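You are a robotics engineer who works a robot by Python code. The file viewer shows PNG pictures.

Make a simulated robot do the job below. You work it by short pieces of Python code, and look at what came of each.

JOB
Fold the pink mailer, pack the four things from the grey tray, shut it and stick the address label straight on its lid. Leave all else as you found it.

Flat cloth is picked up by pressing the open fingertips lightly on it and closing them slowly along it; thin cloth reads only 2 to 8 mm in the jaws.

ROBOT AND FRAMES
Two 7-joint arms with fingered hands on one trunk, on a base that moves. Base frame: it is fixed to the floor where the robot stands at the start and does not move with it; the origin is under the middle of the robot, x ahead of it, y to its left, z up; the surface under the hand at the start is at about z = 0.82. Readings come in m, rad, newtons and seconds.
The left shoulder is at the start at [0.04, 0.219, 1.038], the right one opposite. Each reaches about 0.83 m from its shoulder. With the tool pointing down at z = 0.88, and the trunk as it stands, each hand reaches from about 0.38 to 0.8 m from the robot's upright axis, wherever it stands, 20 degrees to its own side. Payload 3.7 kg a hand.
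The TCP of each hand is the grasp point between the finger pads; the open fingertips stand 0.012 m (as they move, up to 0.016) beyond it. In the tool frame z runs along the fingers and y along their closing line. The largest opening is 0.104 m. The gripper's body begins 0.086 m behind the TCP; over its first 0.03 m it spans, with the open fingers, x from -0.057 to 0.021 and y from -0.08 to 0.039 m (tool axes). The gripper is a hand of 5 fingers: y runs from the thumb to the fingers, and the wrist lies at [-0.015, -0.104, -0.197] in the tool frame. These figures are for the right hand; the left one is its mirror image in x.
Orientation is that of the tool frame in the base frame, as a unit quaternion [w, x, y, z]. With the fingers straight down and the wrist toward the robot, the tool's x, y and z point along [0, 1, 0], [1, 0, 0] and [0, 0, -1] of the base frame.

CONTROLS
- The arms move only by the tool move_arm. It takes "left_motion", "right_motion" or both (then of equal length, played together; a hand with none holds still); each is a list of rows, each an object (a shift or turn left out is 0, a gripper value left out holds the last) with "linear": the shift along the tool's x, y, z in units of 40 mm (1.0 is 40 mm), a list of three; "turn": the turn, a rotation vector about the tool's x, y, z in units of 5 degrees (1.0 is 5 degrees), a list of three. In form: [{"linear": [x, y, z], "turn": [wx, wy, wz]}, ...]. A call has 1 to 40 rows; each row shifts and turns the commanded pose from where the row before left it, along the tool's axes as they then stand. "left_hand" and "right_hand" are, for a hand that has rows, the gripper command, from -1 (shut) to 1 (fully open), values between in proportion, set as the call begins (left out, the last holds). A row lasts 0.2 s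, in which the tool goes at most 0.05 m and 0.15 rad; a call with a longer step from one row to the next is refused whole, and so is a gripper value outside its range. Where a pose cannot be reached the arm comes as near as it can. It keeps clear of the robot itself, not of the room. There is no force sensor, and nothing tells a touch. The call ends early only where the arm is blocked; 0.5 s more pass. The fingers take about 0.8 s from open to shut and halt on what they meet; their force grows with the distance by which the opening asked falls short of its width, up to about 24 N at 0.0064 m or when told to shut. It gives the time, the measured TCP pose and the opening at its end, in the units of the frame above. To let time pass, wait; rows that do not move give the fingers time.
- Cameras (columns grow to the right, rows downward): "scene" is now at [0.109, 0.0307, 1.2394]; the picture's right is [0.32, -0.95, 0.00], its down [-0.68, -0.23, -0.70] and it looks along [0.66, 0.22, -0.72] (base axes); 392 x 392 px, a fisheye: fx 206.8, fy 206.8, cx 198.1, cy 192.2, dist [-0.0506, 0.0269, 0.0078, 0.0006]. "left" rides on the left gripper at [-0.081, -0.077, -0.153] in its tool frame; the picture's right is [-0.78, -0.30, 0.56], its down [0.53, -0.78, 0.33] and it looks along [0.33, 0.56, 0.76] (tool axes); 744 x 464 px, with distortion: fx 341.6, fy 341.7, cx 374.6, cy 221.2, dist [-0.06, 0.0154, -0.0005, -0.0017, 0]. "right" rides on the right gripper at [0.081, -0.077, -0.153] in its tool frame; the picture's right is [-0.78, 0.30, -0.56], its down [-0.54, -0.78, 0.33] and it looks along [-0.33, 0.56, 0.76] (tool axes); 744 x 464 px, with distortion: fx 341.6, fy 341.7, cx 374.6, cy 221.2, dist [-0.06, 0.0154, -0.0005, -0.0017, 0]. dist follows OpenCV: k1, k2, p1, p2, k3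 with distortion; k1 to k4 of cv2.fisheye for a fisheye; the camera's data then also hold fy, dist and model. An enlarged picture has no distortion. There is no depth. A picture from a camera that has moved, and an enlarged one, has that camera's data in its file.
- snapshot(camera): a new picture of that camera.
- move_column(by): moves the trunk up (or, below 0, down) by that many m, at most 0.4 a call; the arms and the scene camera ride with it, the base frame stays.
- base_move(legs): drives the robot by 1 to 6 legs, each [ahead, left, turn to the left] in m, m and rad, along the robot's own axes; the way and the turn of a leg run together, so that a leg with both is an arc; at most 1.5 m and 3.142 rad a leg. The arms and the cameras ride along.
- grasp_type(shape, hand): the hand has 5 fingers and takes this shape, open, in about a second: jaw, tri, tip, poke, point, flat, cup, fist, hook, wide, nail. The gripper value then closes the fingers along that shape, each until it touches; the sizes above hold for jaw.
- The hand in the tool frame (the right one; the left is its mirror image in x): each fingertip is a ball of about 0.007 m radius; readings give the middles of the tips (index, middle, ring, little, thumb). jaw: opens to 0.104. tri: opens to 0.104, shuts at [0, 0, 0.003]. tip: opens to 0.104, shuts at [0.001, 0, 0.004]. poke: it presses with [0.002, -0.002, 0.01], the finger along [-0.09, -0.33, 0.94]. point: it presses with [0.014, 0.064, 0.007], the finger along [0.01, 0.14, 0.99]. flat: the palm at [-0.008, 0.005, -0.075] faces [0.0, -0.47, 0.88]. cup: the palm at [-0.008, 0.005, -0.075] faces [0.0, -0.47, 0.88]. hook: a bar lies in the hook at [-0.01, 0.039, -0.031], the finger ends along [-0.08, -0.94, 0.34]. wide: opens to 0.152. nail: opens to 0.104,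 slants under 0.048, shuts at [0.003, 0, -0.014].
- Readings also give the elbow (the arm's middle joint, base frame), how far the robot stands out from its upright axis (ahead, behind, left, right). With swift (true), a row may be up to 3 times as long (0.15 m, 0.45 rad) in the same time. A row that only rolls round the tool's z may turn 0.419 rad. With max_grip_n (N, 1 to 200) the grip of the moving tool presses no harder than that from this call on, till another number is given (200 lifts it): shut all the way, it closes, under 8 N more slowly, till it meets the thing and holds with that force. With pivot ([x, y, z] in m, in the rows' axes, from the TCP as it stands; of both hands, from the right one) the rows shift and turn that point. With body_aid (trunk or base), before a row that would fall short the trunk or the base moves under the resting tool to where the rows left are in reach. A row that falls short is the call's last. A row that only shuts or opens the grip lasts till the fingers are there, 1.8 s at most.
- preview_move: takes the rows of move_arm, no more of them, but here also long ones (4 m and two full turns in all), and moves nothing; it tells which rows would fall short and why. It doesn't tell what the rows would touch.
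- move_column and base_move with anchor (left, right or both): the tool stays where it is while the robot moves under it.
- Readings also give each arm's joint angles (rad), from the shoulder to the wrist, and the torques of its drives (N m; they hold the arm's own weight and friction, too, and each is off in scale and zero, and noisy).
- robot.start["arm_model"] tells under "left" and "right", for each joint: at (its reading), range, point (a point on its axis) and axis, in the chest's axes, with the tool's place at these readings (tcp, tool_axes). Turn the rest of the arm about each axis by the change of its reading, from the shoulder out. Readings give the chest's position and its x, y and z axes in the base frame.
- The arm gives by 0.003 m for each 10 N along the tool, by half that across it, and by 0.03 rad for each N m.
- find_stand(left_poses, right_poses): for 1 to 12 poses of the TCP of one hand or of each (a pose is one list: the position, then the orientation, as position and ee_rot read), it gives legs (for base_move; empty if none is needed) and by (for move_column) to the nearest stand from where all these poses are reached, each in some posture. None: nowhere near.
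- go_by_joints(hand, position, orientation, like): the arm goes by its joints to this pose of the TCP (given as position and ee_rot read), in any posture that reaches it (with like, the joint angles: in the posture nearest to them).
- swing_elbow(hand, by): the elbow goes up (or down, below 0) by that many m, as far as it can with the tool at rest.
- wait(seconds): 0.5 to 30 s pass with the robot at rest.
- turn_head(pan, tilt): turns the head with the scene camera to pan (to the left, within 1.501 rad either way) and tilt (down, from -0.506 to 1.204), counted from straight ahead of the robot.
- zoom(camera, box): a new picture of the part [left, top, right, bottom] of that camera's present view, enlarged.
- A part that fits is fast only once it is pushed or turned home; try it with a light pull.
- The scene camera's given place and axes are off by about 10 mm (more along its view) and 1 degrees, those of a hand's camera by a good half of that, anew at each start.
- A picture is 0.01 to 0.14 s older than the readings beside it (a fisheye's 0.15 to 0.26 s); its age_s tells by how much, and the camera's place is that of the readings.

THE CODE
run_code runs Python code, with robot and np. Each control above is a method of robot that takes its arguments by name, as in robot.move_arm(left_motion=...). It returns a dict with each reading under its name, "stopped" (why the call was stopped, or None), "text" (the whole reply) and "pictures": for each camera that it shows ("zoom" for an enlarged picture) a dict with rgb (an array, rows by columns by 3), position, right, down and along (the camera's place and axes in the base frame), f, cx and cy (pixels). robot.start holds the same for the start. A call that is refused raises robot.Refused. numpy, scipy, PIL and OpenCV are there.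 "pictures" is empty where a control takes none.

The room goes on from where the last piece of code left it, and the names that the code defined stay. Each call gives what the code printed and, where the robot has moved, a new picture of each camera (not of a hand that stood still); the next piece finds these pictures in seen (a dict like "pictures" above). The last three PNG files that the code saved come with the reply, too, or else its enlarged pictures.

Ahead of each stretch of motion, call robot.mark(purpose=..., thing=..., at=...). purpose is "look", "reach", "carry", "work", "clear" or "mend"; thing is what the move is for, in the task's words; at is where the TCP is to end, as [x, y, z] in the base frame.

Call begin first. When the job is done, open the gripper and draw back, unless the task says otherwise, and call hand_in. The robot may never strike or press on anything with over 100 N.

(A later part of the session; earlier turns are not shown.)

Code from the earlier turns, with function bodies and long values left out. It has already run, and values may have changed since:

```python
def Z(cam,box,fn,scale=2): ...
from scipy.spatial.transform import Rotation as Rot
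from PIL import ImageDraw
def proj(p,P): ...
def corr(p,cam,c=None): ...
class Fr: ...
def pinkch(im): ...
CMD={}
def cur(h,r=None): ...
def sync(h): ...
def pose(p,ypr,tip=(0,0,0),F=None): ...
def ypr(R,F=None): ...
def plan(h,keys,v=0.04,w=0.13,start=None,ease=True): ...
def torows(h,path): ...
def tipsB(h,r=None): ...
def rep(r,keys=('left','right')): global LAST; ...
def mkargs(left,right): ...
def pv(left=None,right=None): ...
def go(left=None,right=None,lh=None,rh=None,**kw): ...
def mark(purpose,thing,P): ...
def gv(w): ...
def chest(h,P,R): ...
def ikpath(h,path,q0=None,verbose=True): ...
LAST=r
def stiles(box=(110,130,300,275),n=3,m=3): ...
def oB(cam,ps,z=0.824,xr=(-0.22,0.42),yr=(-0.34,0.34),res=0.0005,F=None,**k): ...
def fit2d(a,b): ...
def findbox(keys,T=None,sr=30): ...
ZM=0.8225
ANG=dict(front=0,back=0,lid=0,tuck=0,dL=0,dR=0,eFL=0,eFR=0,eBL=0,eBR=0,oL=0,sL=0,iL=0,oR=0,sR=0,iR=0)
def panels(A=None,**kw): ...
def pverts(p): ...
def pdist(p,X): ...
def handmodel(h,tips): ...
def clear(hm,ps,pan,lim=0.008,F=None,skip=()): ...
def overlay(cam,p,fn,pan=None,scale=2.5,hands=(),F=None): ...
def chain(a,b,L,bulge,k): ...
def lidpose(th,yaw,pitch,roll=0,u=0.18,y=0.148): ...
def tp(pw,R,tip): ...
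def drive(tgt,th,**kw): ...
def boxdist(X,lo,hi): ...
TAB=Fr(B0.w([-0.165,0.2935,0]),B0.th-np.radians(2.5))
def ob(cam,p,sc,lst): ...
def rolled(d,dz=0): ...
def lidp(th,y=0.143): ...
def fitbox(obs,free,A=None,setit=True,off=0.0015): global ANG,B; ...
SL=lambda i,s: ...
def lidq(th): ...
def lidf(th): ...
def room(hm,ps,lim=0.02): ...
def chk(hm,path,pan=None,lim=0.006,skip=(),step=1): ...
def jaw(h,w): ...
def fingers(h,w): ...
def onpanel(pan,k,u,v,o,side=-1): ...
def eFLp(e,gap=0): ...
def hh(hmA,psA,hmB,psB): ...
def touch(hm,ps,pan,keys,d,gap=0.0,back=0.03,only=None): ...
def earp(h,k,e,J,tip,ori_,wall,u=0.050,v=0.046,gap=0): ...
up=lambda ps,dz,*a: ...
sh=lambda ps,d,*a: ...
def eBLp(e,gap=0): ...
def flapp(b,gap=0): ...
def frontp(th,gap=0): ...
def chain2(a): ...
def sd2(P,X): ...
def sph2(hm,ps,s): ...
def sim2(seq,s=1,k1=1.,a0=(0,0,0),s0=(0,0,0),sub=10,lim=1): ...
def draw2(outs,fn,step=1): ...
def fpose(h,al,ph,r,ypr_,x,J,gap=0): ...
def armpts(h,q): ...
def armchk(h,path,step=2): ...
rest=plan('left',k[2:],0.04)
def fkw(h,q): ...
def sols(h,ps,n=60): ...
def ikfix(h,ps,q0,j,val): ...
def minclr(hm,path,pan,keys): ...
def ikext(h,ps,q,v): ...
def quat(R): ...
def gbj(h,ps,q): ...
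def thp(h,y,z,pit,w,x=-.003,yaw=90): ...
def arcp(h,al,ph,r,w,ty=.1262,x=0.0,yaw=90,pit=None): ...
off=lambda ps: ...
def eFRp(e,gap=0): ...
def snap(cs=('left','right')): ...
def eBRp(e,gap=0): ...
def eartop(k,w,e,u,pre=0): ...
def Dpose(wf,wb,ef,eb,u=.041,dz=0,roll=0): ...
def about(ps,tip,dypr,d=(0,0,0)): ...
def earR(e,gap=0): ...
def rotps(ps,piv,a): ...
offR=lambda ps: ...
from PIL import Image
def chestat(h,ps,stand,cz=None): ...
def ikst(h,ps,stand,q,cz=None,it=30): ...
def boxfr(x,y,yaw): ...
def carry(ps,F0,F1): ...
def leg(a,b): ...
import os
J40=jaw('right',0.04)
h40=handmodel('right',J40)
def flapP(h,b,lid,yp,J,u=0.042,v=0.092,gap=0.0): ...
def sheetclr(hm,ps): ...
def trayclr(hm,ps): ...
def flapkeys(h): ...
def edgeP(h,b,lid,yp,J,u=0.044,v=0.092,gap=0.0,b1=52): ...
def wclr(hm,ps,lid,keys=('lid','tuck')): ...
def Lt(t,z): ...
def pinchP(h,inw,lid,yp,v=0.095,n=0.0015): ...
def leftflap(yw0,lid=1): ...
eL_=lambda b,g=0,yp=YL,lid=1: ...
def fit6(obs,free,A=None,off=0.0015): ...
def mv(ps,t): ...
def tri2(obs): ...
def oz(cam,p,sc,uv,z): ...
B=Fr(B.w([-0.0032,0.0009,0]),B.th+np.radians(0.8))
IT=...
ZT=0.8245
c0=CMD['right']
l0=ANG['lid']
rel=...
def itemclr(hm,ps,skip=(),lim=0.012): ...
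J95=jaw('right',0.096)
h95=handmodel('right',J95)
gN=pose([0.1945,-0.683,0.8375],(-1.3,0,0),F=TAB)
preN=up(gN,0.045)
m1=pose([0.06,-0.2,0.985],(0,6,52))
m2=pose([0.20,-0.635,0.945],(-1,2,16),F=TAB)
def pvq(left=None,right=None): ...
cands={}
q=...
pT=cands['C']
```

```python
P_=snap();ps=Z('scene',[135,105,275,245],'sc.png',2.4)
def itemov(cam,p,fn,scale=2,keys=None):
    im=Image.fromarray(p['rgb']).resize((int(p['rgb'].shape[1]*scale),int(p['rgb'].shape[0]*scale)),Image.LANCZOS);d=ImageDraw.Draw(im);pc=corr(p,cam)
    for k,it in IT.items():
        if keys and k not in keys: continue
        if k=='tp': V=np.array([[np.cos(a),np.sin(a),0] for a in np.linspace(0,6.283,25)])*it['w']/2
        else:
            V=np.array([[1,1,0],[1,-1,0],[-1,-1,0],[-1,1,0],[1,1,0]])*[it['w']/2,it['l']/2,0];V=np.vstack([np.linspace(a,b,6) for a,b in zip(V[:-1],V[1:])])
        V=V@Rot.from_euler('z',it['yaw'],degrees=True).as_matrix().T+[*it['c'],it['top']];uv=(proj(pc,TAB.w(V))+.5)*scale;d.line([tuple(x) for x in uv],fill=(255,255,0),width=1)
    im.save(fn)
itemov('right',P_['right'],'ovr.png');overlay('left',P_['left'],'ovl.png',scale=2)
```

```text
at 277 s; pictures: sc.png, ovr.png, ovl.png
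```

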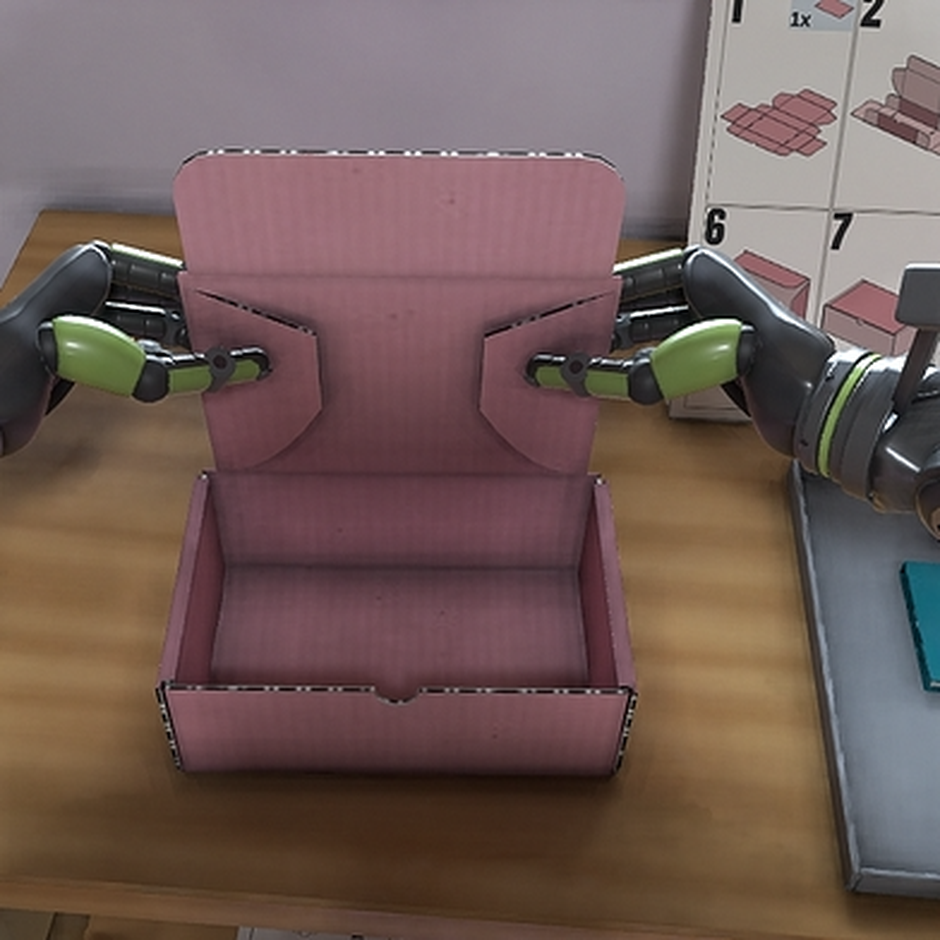

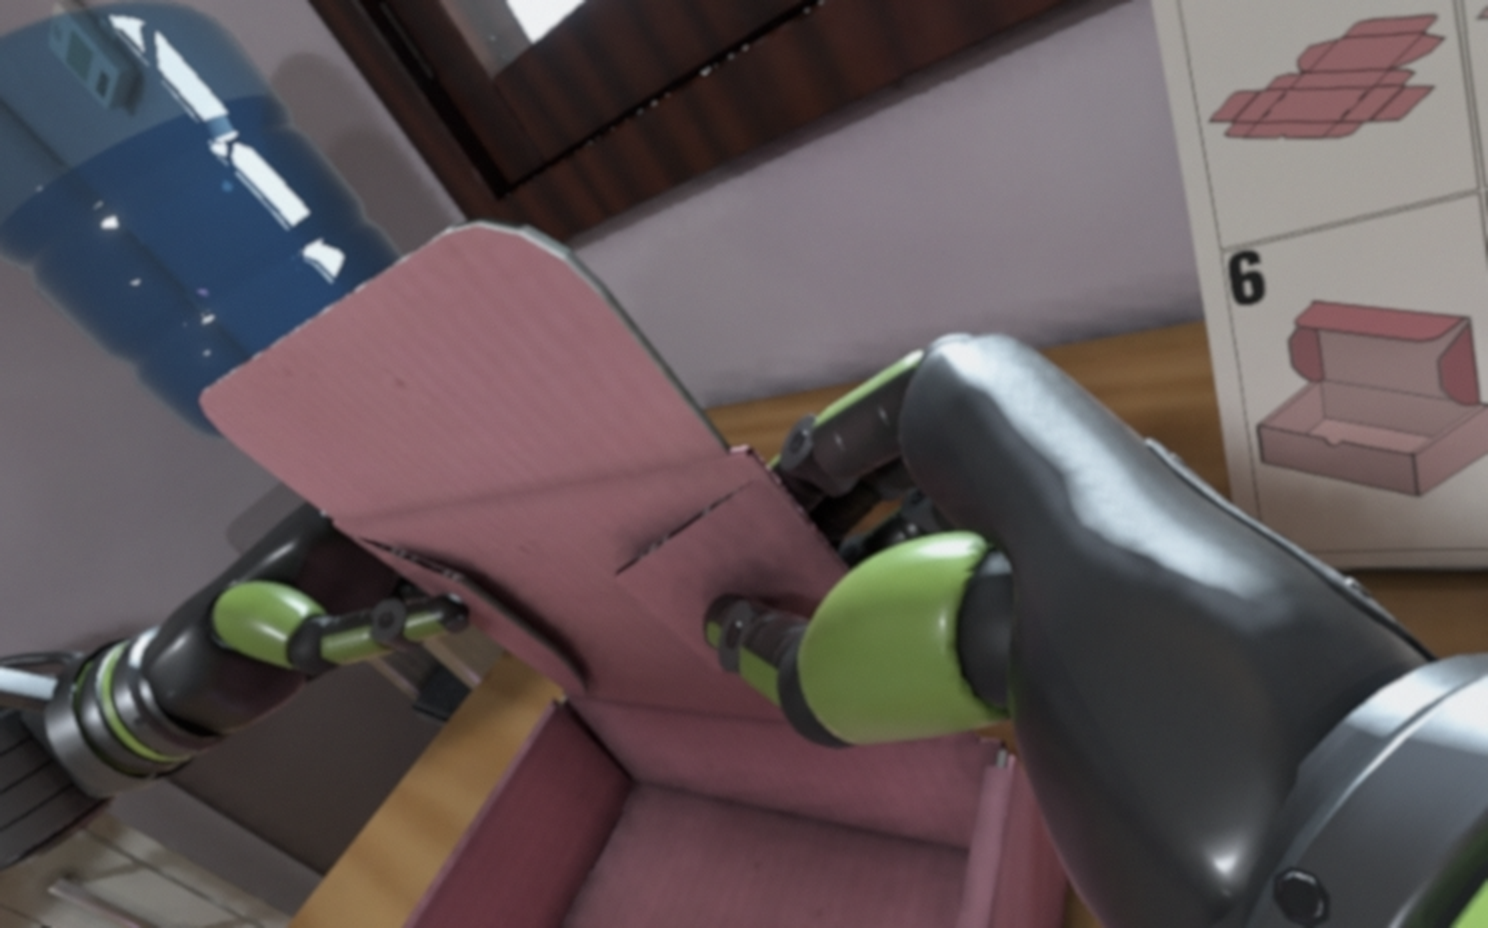

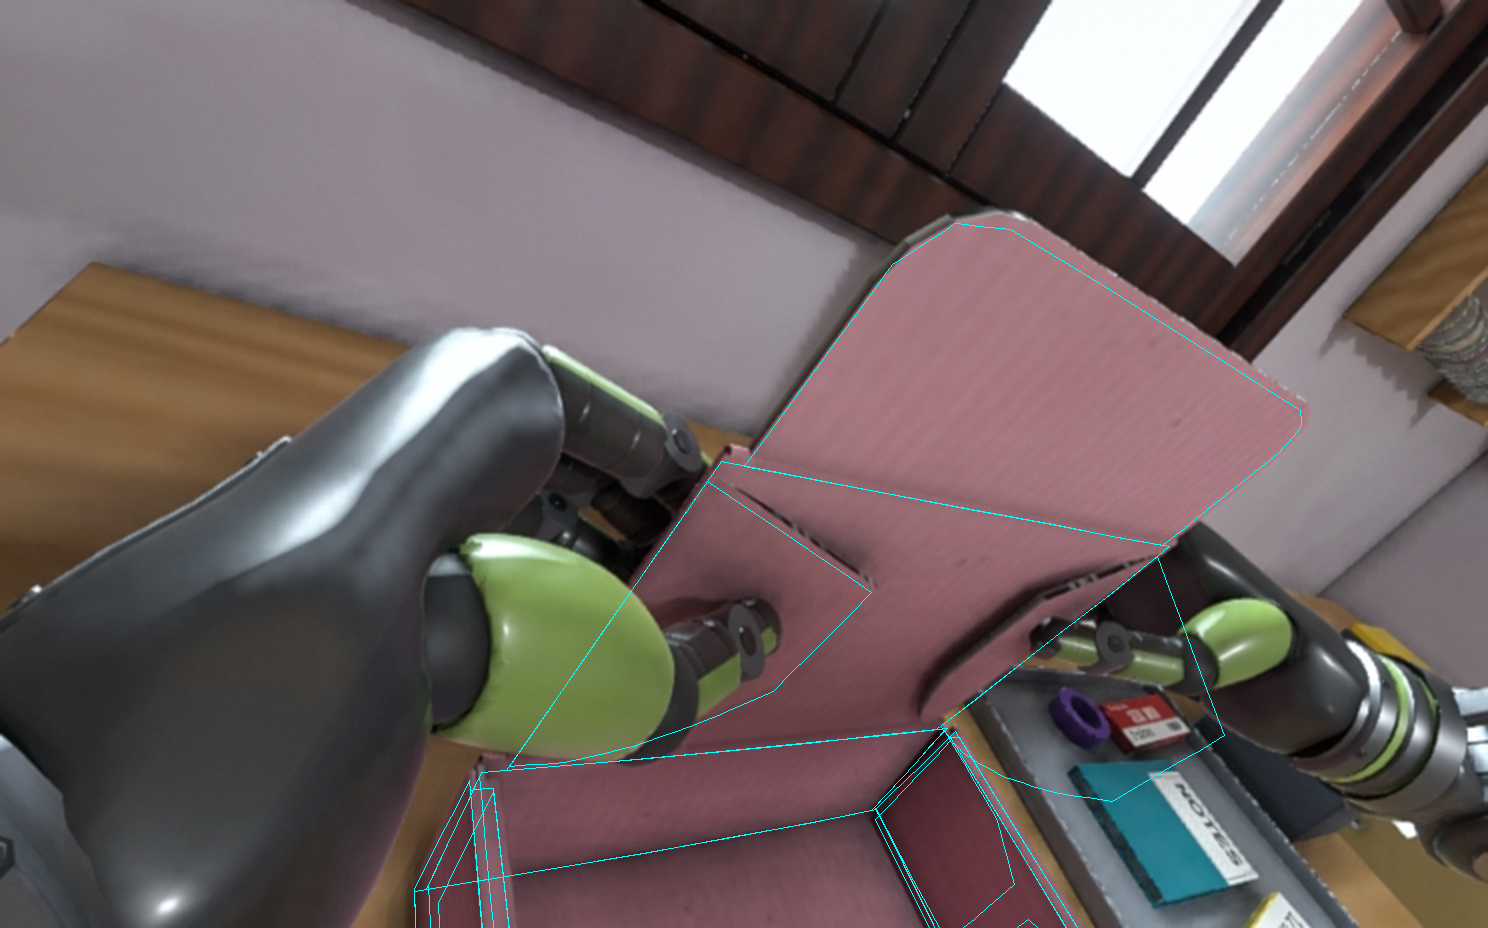

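```python
rl=[c0,pinchP('right',0.018,l0,(-2,10.5,68),n=0.012),flapP('right',105,l0-4,(-4,8,64),J40,u=0.043,v=0.095),flapP('right',78,l0-4,(-6,6,58),J40,u=0.045,v=0.097)]
rl.append(sh(about(rl[-1],np.zeros(3),[-1,-1.5,-6]),[-0.004,-0.016,-0.003]))
chk(h40,rl[3:],panels(),0.008)
mark('clear','right dust flap of the mailer',rl[-1][0])
go(left=[up(CMD['left'],-0.001)],right=rl,rh=gv(0.04),max_grip_n=24)
mark('reach','notebook',gN[0])
rest=plan('right',[pose([0.04,-0.19,0.975],(-8,0,38)),pose([0.185,-0.63,0.935],(-3,0,10),F=TAB),preN],v=0.04,w=0.13)
print(pvq(right=rest))
go(right=rest,rh=gv(0.096))
```

```text
t 279.0 stopped None
  left [0.0645 0.0744 0.991 ] [  3.5  12.1 -70.8] w 0.0061 jaw err mm [-2.9  1.3  3.6] rot [-0.  -0.2 -0.3] 
    q [0.998, 0.803, -1.278, 1.499, -0.182, 0.145, 2.548] tq [11.15, 3.6, 5.66, 2.27, -0.16, 0.11, -0.34]
  right [ 0.0581 -0.1453  0.9888] [-6.9  4.3 51.8] w 0.0417 jaw err mm [ 2.4 -0.8 -3. ] rot [-0.2  0.2  0.1] 
    q [1.312, 0.949, -1.552, 1.693, 1.065, -0.309, 1.433] tq [13.95, 1.3, 8.26, 1.47, -0.05, 1.21, 0.08]
every row is in reach
t 281.9 stopped None
  right [ 0.0208 -0.3509  0.8828] [-5.1 -0.2  0. ] w 0.0966 jaw err mm [ 1.3 -0.1  0.3] rot [0.  0.2 0. ] 
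    q [1.456, 1.07, -1.785, 1.665, 0.92, -0.829, 1.007] tq [12.44, 1.58, 7.65, 0.88, -0.34, 0.56, 0.09]
at 282 s; pictures: scene, right
```

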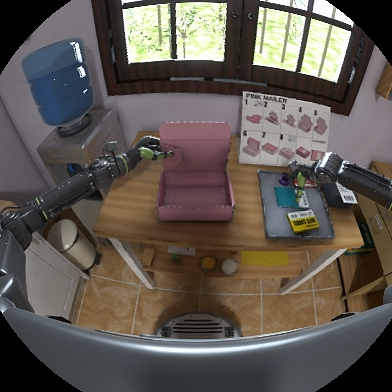

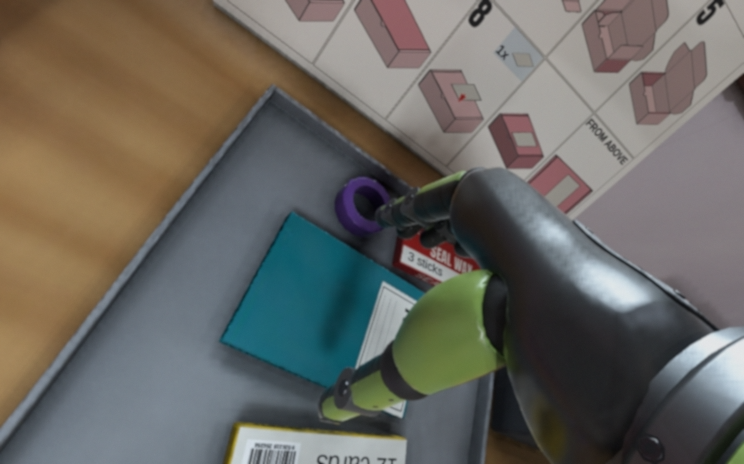

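```python
P_=snap();ps=Z('scene',[135,105,275,245],'sc.png',2.4)
pz=Z('right',[200,140,520,464],'x.png',1);os.remove('x.png')
itemov('right',pz,'ovr.png',2.6);overlay('left',P_['left'],'ovl.png',scale=2)
print(np.round(TAB.l(B.w(tipsB('right'))),4))
```

```text
[[ 0.2487 -0.6781  0.8782]
 [ 0.2494 -0.6952  0.8791]
 [ 0.2506 -0.7116  0.8827]
 [ 0.2466 -0.7267  0.8992]
 [ 0.1395 -0.6821  0.8796]]
at 282 s; pictures: sc.png, ovr.png, ovl.png
```

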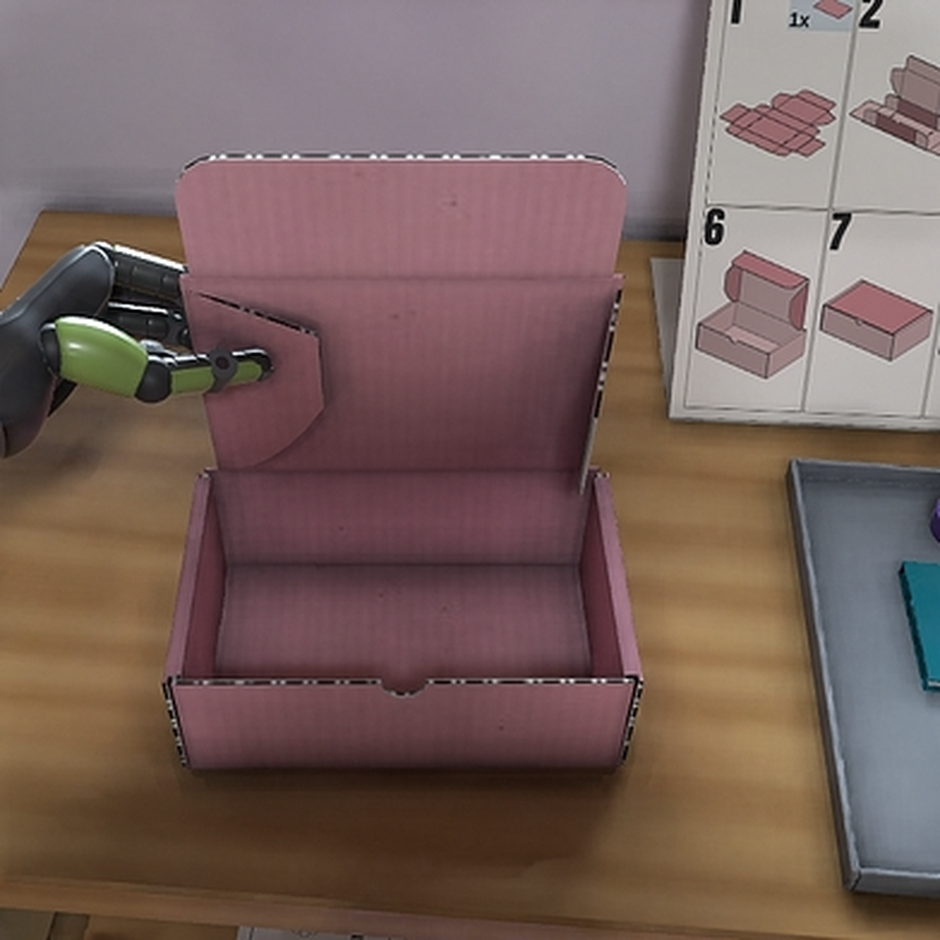

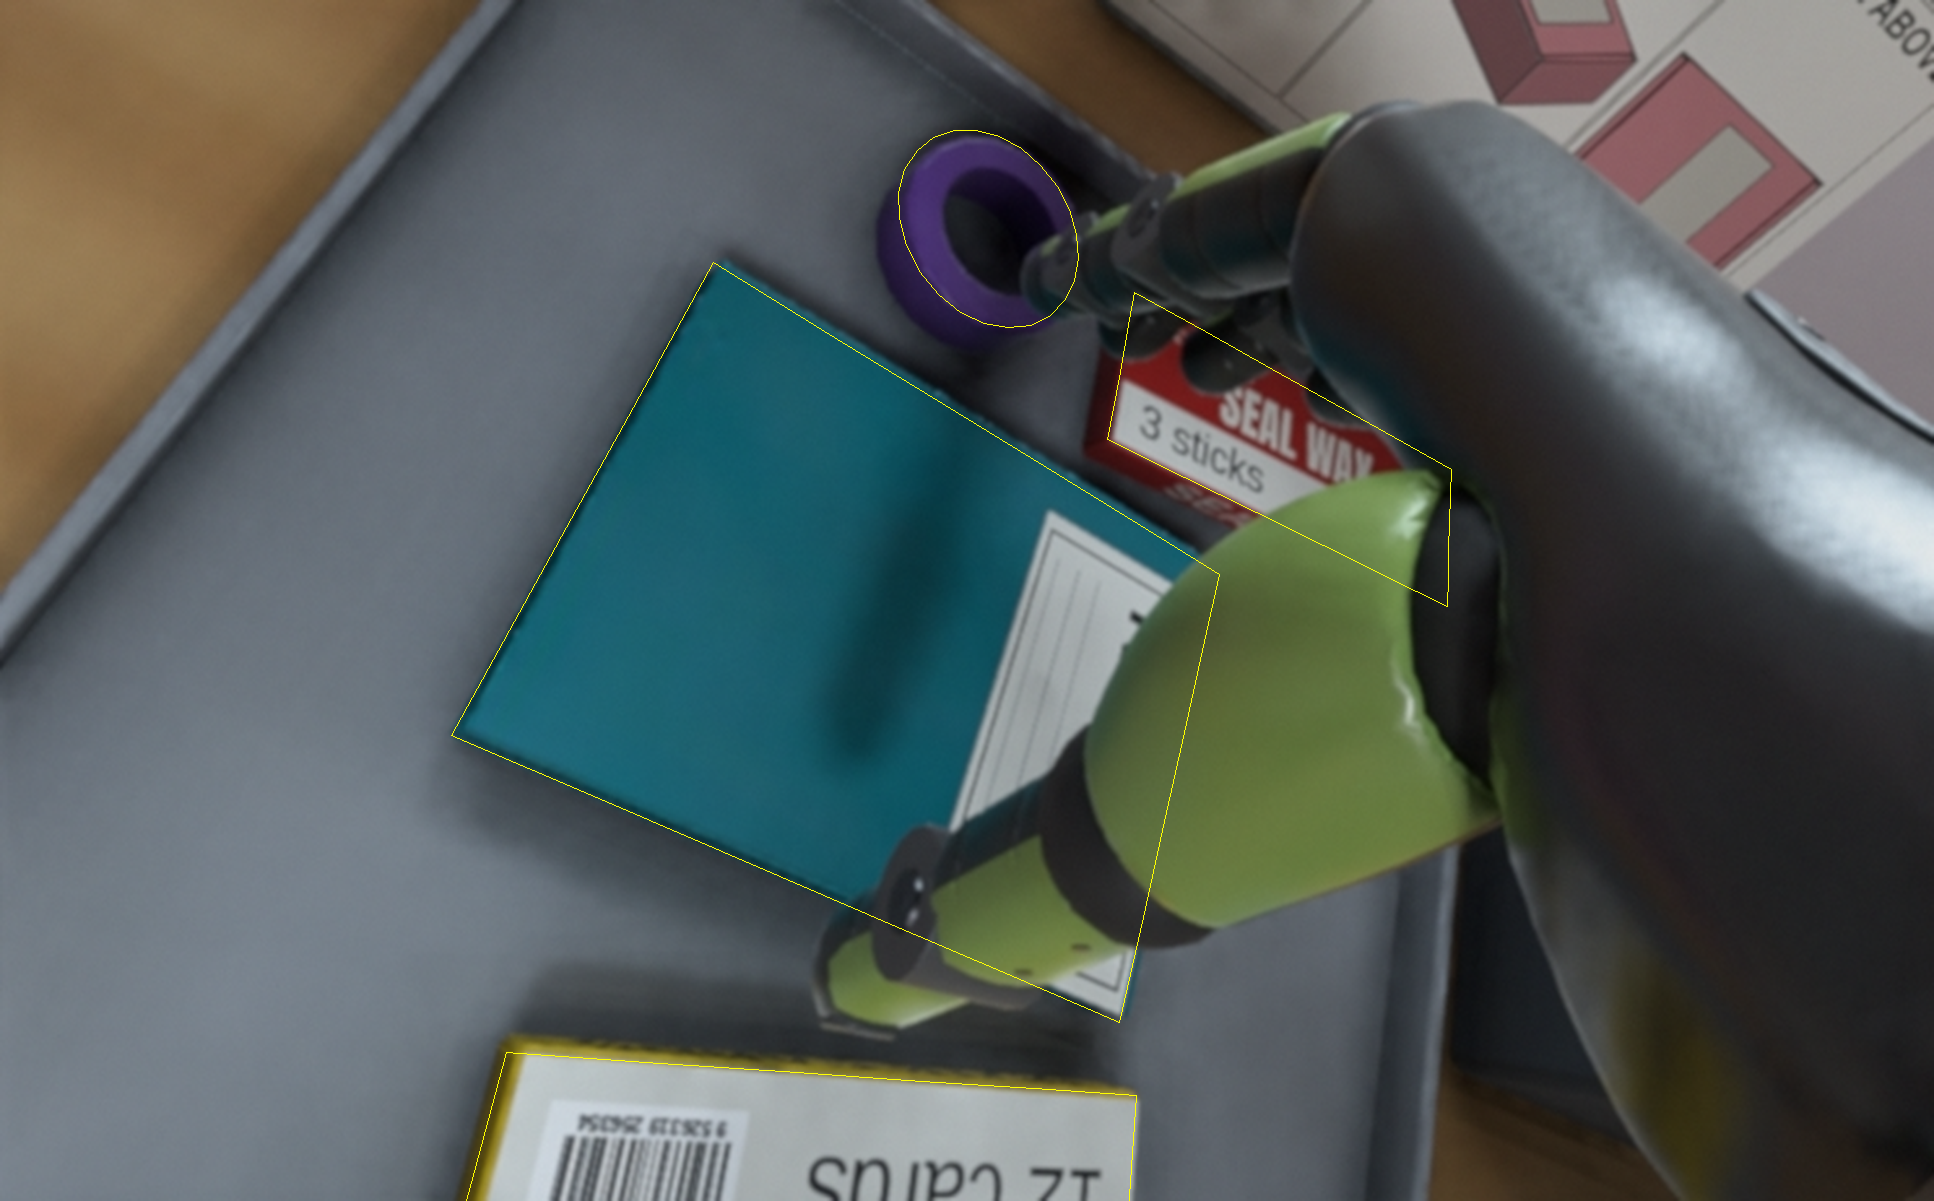

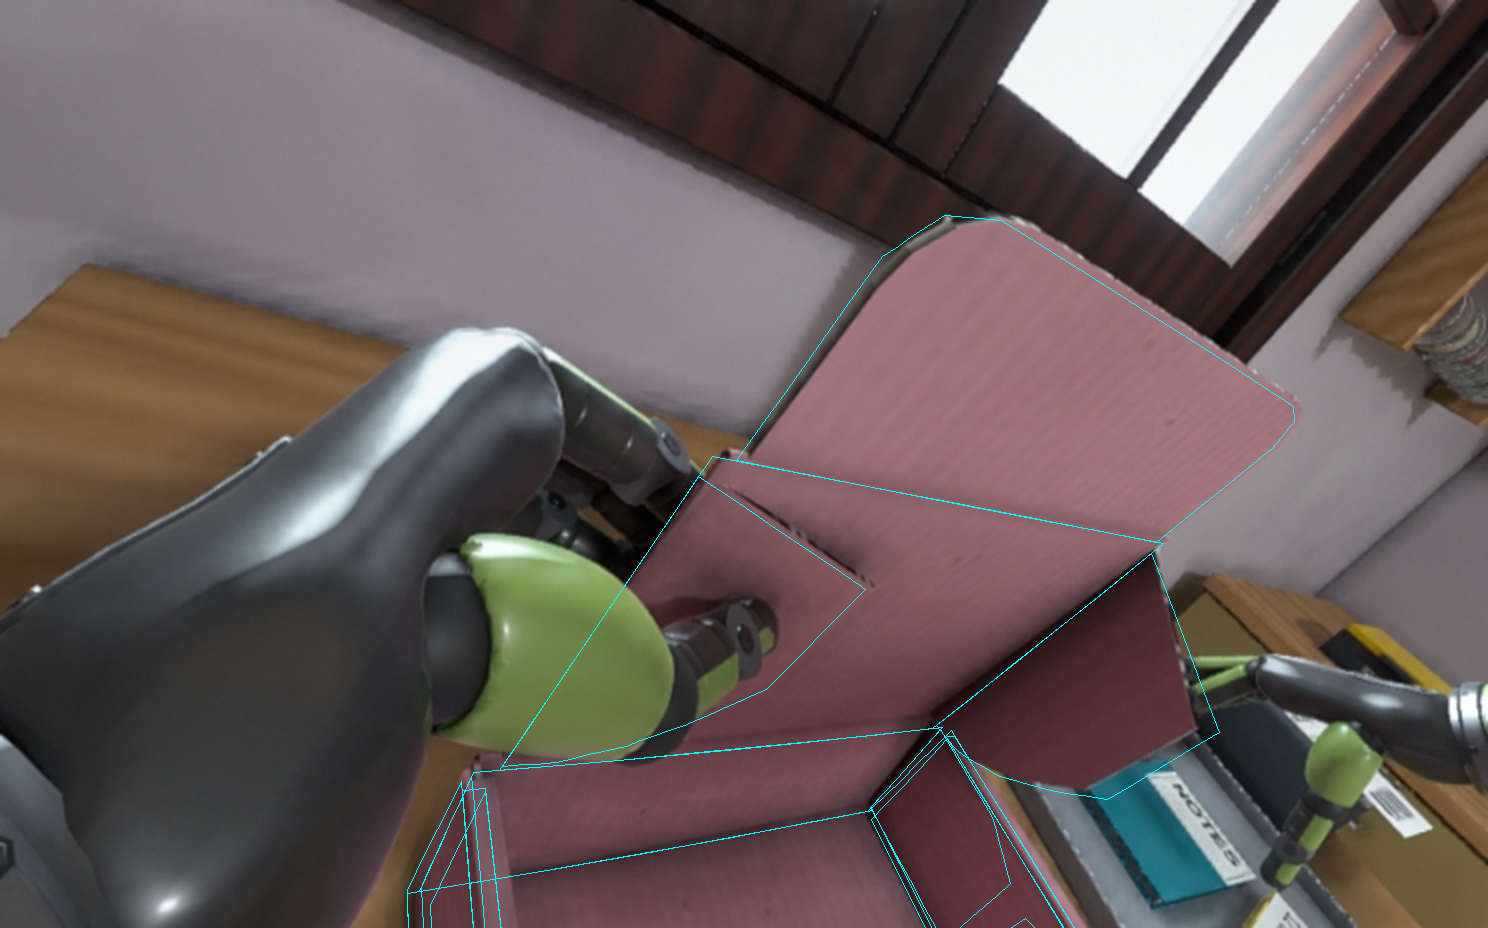

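```python
ANG['dR']=108;IT['nb']['c']=(0.1957,-0.6935)
gN=up(CMD['right'],-0.0465)
go(right=[up(gN,0.026),up(gN,0.010),up(gN,0.003),gN])
print(np.round(TAB.l(B.w(tipsB('right'))),4))
```

```text
t 283.3 stopped None
  right [ 0.0205 -0.3508  0.8361] [-4.9 -0.2  0. ] w 0.0968 jaw err mm [ 1.  -0.   0.1] rot [0.  0.2 0.2] 
    q [1.36, 1.026, -1.805, 1.593, 0.824, -0.74, 1.08] tq [12.39, 2.07, 7.04, 0.82, -0.25, 0.53, 0.16]
[[ 0.2484 -0.6779  0.8315]
 [ 0.2492 -0.6949  0.8324]
 [ 0.2503 -0.7113  0.836 ]
 [ 0.2464 -0.7265  0.8525]
 [ 0.1392 -0.6822  0.8329]]
at 283 s; pictures: scene, right
```

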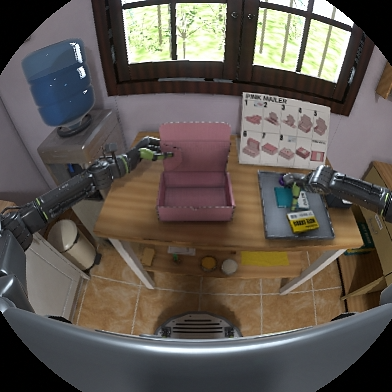

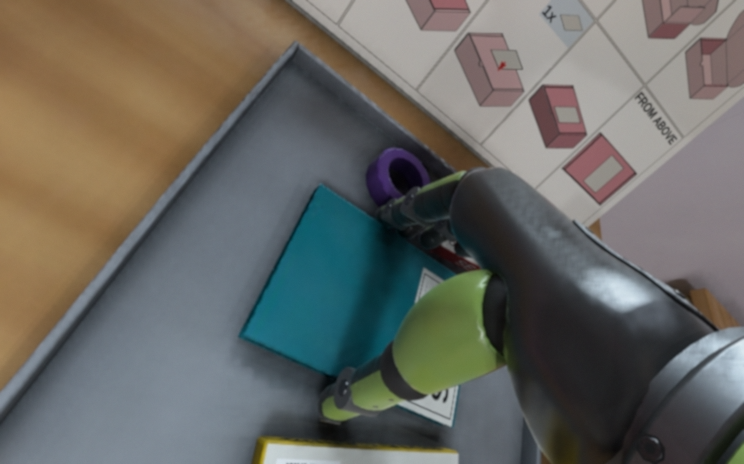

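```python
go(right=[CMD['right']],rh=-1,max_grip_n=14)
print(np.round(TAB.l(B.w(tipsB('right'))),4))
OBl=ob('left',P_['left'],2,[((730,453),'lid',(.143,.105,0)),((873,584),'dL',(.063,.115,0)),((868,812),'floor',(.073,-.1085)),((1196,733),'dR',(.063,.115,0)),((1085,792),'dR',(.063,.063,0))])+ob('scene',ps,2.4,[((318,335),'dL',(.063,.115,0)),((183,277),'lid',(.143,.105,0)),((623,277),'lid',(.143,-.105,0)),((175,679),'front',(.072,.113,0)),((634,680),'front',(.072,-.113,0)),((189,767),'front',(0,.115,-.0015)),((619,768),'front',(0,-.115,-.0015)),((582,490),'dR',(.063,.063,0))])
A_,W_,R_=fit6(OBl,['x','y','th','lid','dL','dR','rx','ry','z'])
for nm,X in[('back edge',[.0755,0,ZM-.0015]),('front edge',[-.0755,0,ZM-.0015]),('hinge',panels(A_)['lid'][0]),('front rim',panels(A_)['front'][0]+.072*panels(A_)['front'][1])]: print(nm,B.l(W_(np.array(X))))
```

```text
t 284.3 stopped None
  right [ 0.0206 -0.3511  0.836 ] [-4.9 -0.2  0. ] w 0.0898 jaw err mm [ 1.1 -0.3 -0. ] rot [0.  0.2 0.2] 
    q [1.36, 1.026, -1.805, 1.593, 0.822, -0.74, 1.082] tq [12.5, 2.04, 7.31, 0.97, -0.18, 0.5, 0.13]
[[ 0.2469 -0.678   0.831 ]
 [ 0.2423 -0.6947  0.8314]
 [ 0.2433 -0.7114  0.8366]
 [ 0.2222 -0.7271  0.8482]
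 [ 0.1397 -0.6822  0.8337]]
{'x': 0.1, 'y': -2.2, 'th': 0.4, 'lid': 12.6, 'dL': 172.4, 'dR': 105.0, 'rx': 0.1, 'ry': 2.3, 'z': 4.7} res [1.2 0.4 1.4 2.  0.5 0.2 0.4 2.8 2.3 1.3 1.9 1.6 1.3]
back edge [ 0.0754 -0.0016  0.8227]
front edge [-0.0754 -0.0027  0.8288]
hinge [ 0.0807 -0.0017  0.8959]
front rim [-0.0717 -0.0028  0.9022]
at 284 s; pictures: scene, right
```

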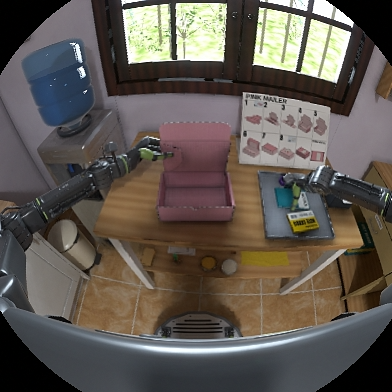

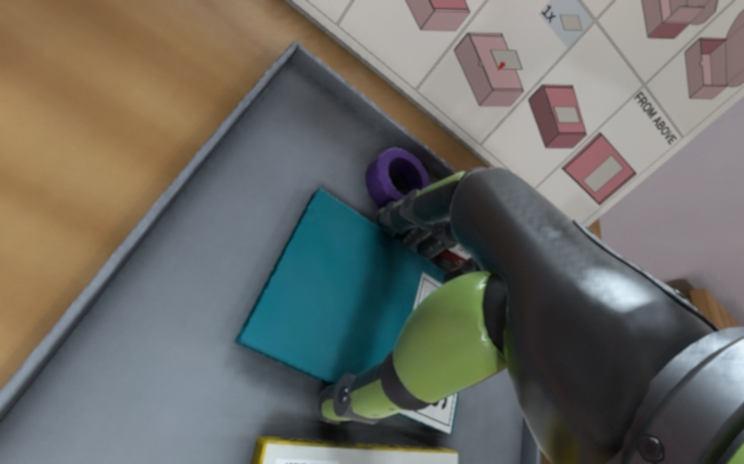

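```python
def withitem(hm,c,w,l,z0,z1,nm='item'):
    S=[]
    for z in(z0+.002,z1-.002):
        for t in np.linspace(-1,1,13):
            S+=[[c[0]+t*(l/2-.002),c[1]+s*(w/2-.002),z] for s in(-1,1)]+[[c[0]+s*(l/2-.002),c[1]+t*(w/2-.002),z] for s in(-1,1)]
    return np.vstack([hm[0],S]),np.r_[hm[1],[.002]*len(S)],hm[2]+[nm]*len(S)
def tiltpan(A,W,R):
    Rl=B.R.T@R;return {k:(B.l(W(p[0])),Rl@p[1],Rl@p[2],Rl@p[3],p[4]) for k,p in panels(A).items()}
panT=tiltpan(A_,W_,R_)
hN=withitem(handmodel('right',jaw('right',0.089)),(-0.0105,-0.003),0.089,0.128,-0.001,0.0105)
hLp=handmodel('left',LAST['left_fingertips'])
eR=np.array([-0.001,0.0,0.0])
c0=CMD['right'];k1=up(c0,0.03,0.02);k2=pose([0.135,-0.64,0.915],(2,0,0),F=TAB);k3=pose([-0.072,-0.145,0.932],(8,2,0));k4=pose([-0.066,-0.035,0.932],(6,3,0));k5=pose([-0.02,0.008,0.926],(1,4,0));k6=pose([0.001,0.010,0.906],(0,3,0));k7=pose([0.004,0.010,0.875],(0,1,0))
pN=plan('right',[k1,k2,k3,k4,k5+(0.03,),k6+(0.02,)],v=0.042,w=0.13)
print(len(pN));chk(hN,pN+[k7,pose([0.003,0.010,0.84],(0,0,0))],panT,0.008,skip=('floor',));print([hh(hN,k,hLp,cur('left')) for k in pN[-4:]]);print([itemclr(hN,k,skip=('nb',)) for k in pN[:6]])
q=ikpath('right',pN);print(np.round(q,2),pvq(right=pN))
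```

```text
15
  row 13 thumb/front:7
  row 16 middleM/back:7 middle/back:8 middle/table:8
['item/thumbM:76', 'indexP/thumb:56', 'indexP/thumb:50', 'palm/thumb:49']
[' item/cd:7.9 ring/wx:3.9 index/tp:3.4 middle/floor:9.3', '', '', '', '', '']
right 0.91(j4) 0.88(j4) 0.75(j4) 0.57(j4) 0.48(j4) 0.41(j4) 0.37(j4) 0.37(j4) 0.41(j4) 0.48(j4) 0.49(j6) 0.50(j6) 0.53(j6) 0.57(j6) 0.59(j6)
[ 1.29  0.23 -1.54  1.58  0.61 -1.41  1.43] every row is in reach
at 284 s; pictures: scene
```

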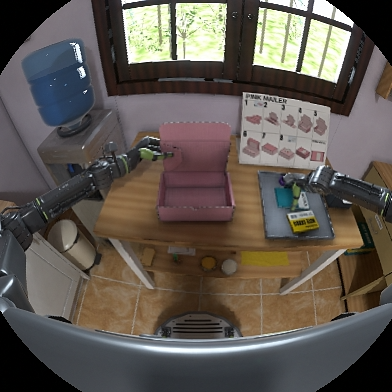

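```python
mark('carry','notebook',pose([0.003,0.010,0.836],(0,0,0))[0])
go(right=pN[:3]);print(LAST['right_fingertips'],TAB.l(cur('right')[0]))
```

```text
t 285.6 stopped None
  right [ 0.0014 -0.3369  0.8914] [-3.4 -0.3  0.1] w 0.0897 jaw err mm [2.5 0.6 0.3] rot [0.1 0.3 0.3] 
    q [1.45, 1.11, -1.763, 1.77, 0.89, -0.869, 1.028] tq [12.36, 0.77, 7.66, 0.67, -0.27, 0.73, 0.1]
[[0.0055, 0.0489, 0.0052], [-0.0106, 0.0469, 0.0045], [-0.0274, 0.0469, 0.0013], [-0.0433, 0.048, -0.0146], [0.0012, -0.0521, 0.0028]] [ 0.1755 -0.6703  0.8914]
at 286 s; pictures: scene, right
```

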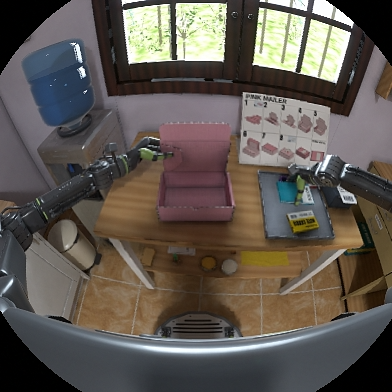

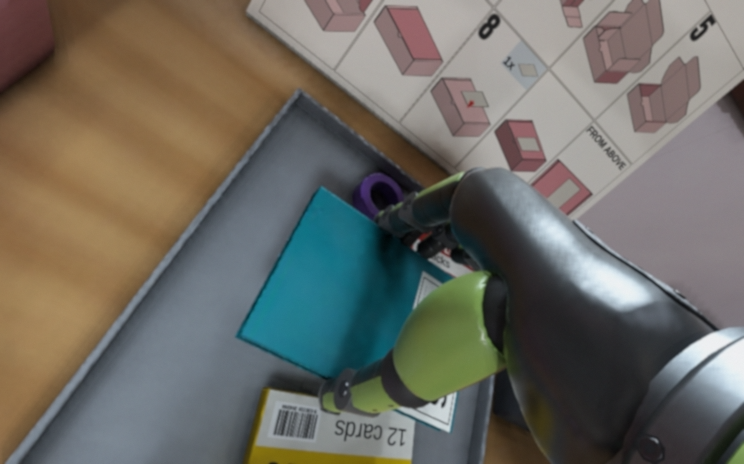

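```python
p_=plan('right',[k2,k3,k4,k5+(0.03,),k6+(0.02,)],v=0.042,w=0.13);chk(hN,p_,panT,0.006,skip=('floor',))
go(right=p_)
```

```text
t 289.2 stopped None
  right [0.0003 0.0084 0.9069] [0.3 3.  0. ] w 0.0906 jaw err mm [-0.7 -1.6  0.9] rot [0.  0.  0.3] 
    q [1.445, 0.236, -1.719, 1.606, 0.726, -1.326, 1.55] tq [16.06, -0.13, 7.58, 1.44, -0.73, 0.32, 0.09]
at 289 s; pictures: scene, right
```

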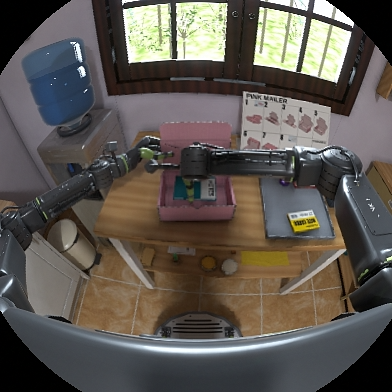

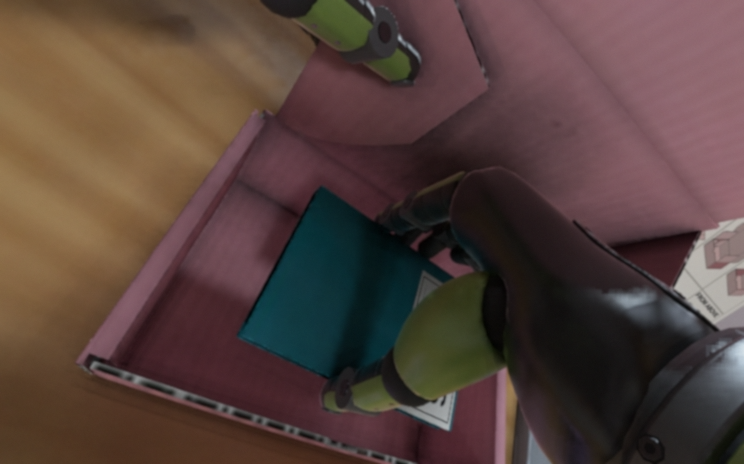

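```python
dn=pose([0.0035,0.0115,0.836],(0,0,0))
go(right=plan('right',[pose([0.0045,0.0115,0.875],(0,1,0)),up(dn,0.012),dn+(0.008,)],v=0.028,ease=False))
print(tipsB('right'))
P_=snap();overlay('right',P_['right'],'ovr.png',scale=1.6)
```

```text
t 290.3 stopped None
  right [0.0018 0.0113 0.8361] [ 0.4 -0.2 -0.1] w 0.0906 jaw err mm [-1.7 -0.2  0.1] rot [-0.1  0.2  0.4] 
    q [1.33, 0.19, -1.77, 1.459, 0.682, -1.215, 1.538] tq [16.38, -1.48, 7.06, 1.62, -0.69, 0.22, 0.19]
[[ 0.0515  0.0161  0.8305]
 [ 0.0499  0.001   0.833 ]
 [ 0.0494 -0.0161  0.8372]
 [ 0.0501 -0.0316  0.8506]
 [-0.05    0.0117  0.8332]]
at 290 s; pictures: scene, right, ovr.png
```

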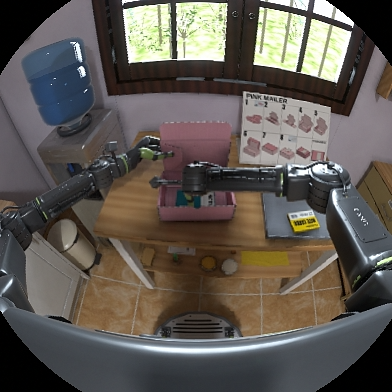

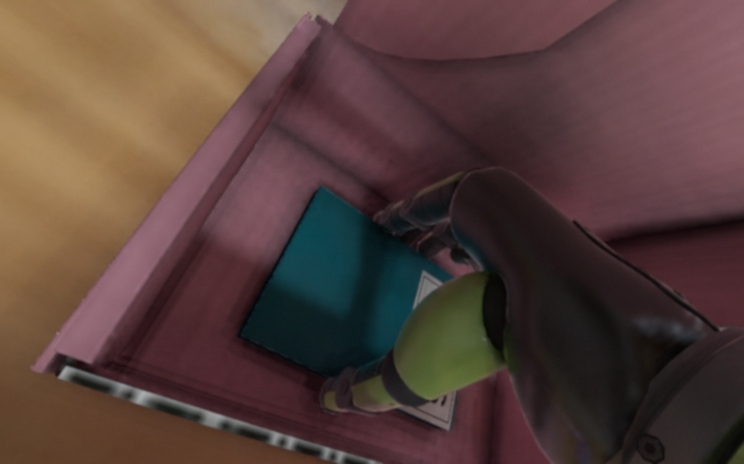

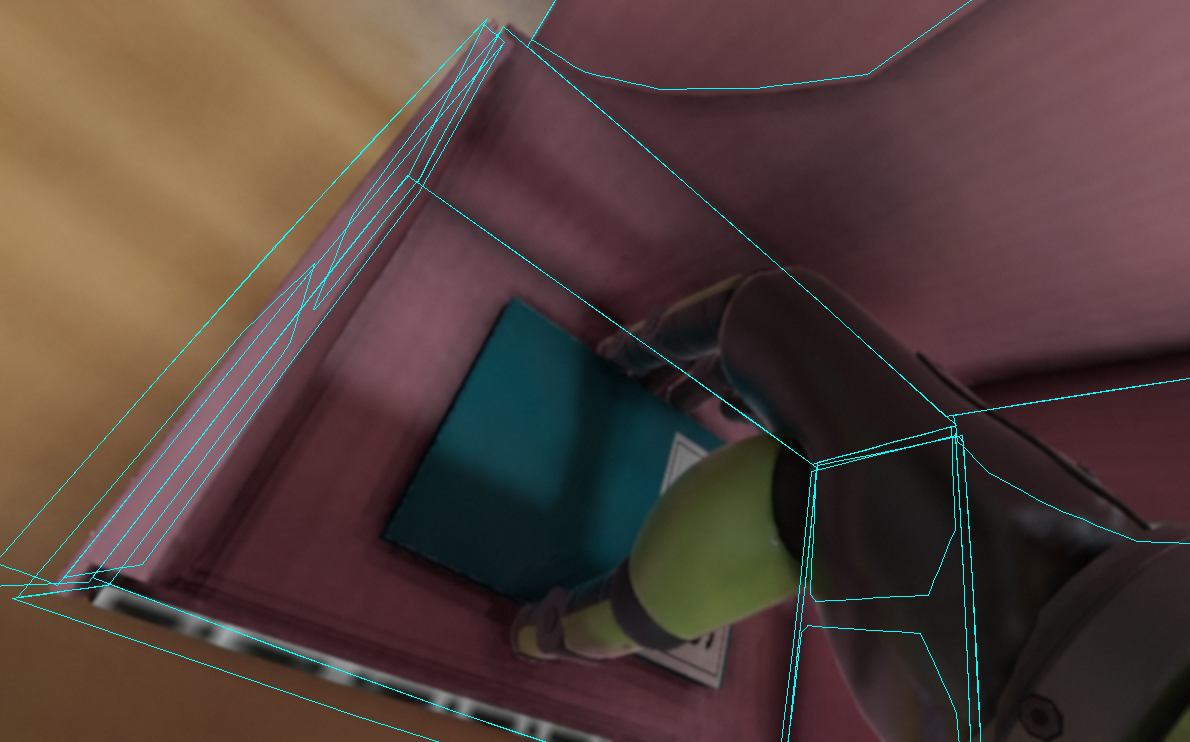

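```python
B=Fr(B.w([-0.0015,-0.002,0]),B.th);ANG['lid']=10;ANG['dR']=106
del IT['nb']
c0=CMD['right'];x0,y0,_=B.l(c0[0])
h99=handmodel('right',jaw('right',0.099));h86=handmodel('right',jaw('right',0.086))
o1=pose([x0-0.001,y0,0.875],(0,1,0));o2=pose([x0-0.005,y0,0.908],(0,3,0));o3=pose([-0.03,0.002,0.926],(2,4,0))
gC=pose([*IT['cd']['c'],0.8365],(IT['cd']['yaw'],0,0),(-0.003,0,0),F=TAB);preC=up(gC,0.035)
o4=pose([-0.072,-0.05,0.928],(6,3,0));o5=pose([-0.078,-0.16,0.925],(8,2,0))
pO=[c0]+plan('right',[o1,o2,o3],v=0.032,ease=False)
chk(h99,pO,panels(),0.004,skip=('floor',))
pC=plan('right',[o4,o5,sh(up(preC,0.022),[0,0.05,0]),preC],start=o3,v=0.044)
chk(h99,pC[:2],panels(),0.006);chk(h86,pC,panels(),0.006);print(itemclr(h86,gC),pvq(right=pO+pC),len(pO),len(pC))
mark('clear','notebook',o3[0])
go(right=pO,rh=gv(0.099))
mark('reach','box of note cards',gC[0])
go(right=pC,rh=gv(0.086))
```

```text
row 0 middleM/back:1 middle/back:2 ring/back:4 middle/table:4
  row 1 middleM/back:4
 index/cd:5.9 middle/floor:0.4 thumb/rimF:4.4 every row is in reach 5 10
t 292.6 stopped None
  right [-0.0317  0.0031  0.9253] [ 2.1  4.1 -0.2] w 0.0969 jaw err mm [-1.7  1.1 -0.7] rot [-0.2 -0.1  0.1] 
    q [1.456, 0.297, -1.702, 1.787, 0.698, -1.412, 1.592] tq [14.74, -1.04, 7.17, 0.83, -0.55, 0.29, 0.06]
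t 295.6 stopped None
  right [-0.0818 -0.3693  0.8697] [ 7.3 -0.1  0.1] w 0.0855 jaw err mm [ 1.5  1.7 -1.8] rot [0.1 0.1 0.1] 
    q [1.414, 1.386, -1.843, 1.963, 0.883, -0.667, 0.81] tq [8.94, 1.18, 7.91, 1.58, -0.21, 0.62, 0.19]
at 296 s; pictures: scene, right
```

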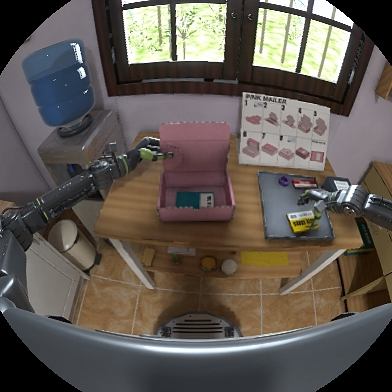

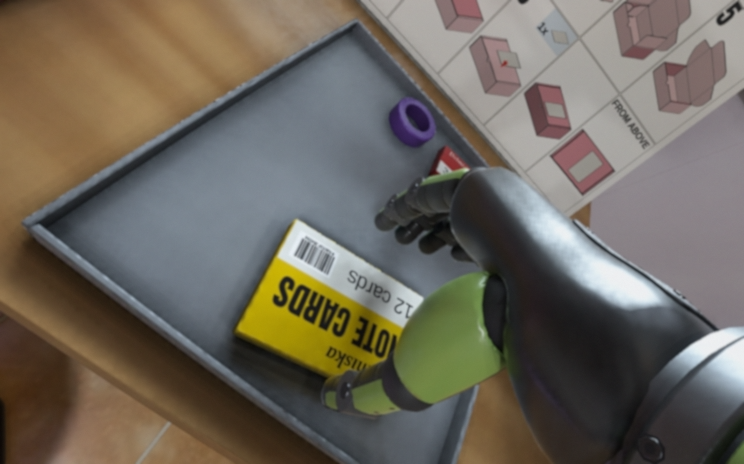

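```python
P_=snap();ps=Z('scene',[135,105,275,245],'sc.png',2.4)
itemov('right',P_['right'],'ovr.png',2);overlay('left',P_['left'],'ovl.png',scale=2)
print(np.round(TAB.l(B.w(tipsB('right'))),4))
```

```text
[[ 0.1406 -0.6951  0.8655]
 [ 0.144  -0.7113  0.8649]
 [ 0.1489 -0.7282  0.8697]
 [ 0.1486 -0.7419  0.8849]
 [ 0.0434 -0.7202  0.866 ]]
at 296 s; pictures: sc.png, ovr.png, ovl.png
```

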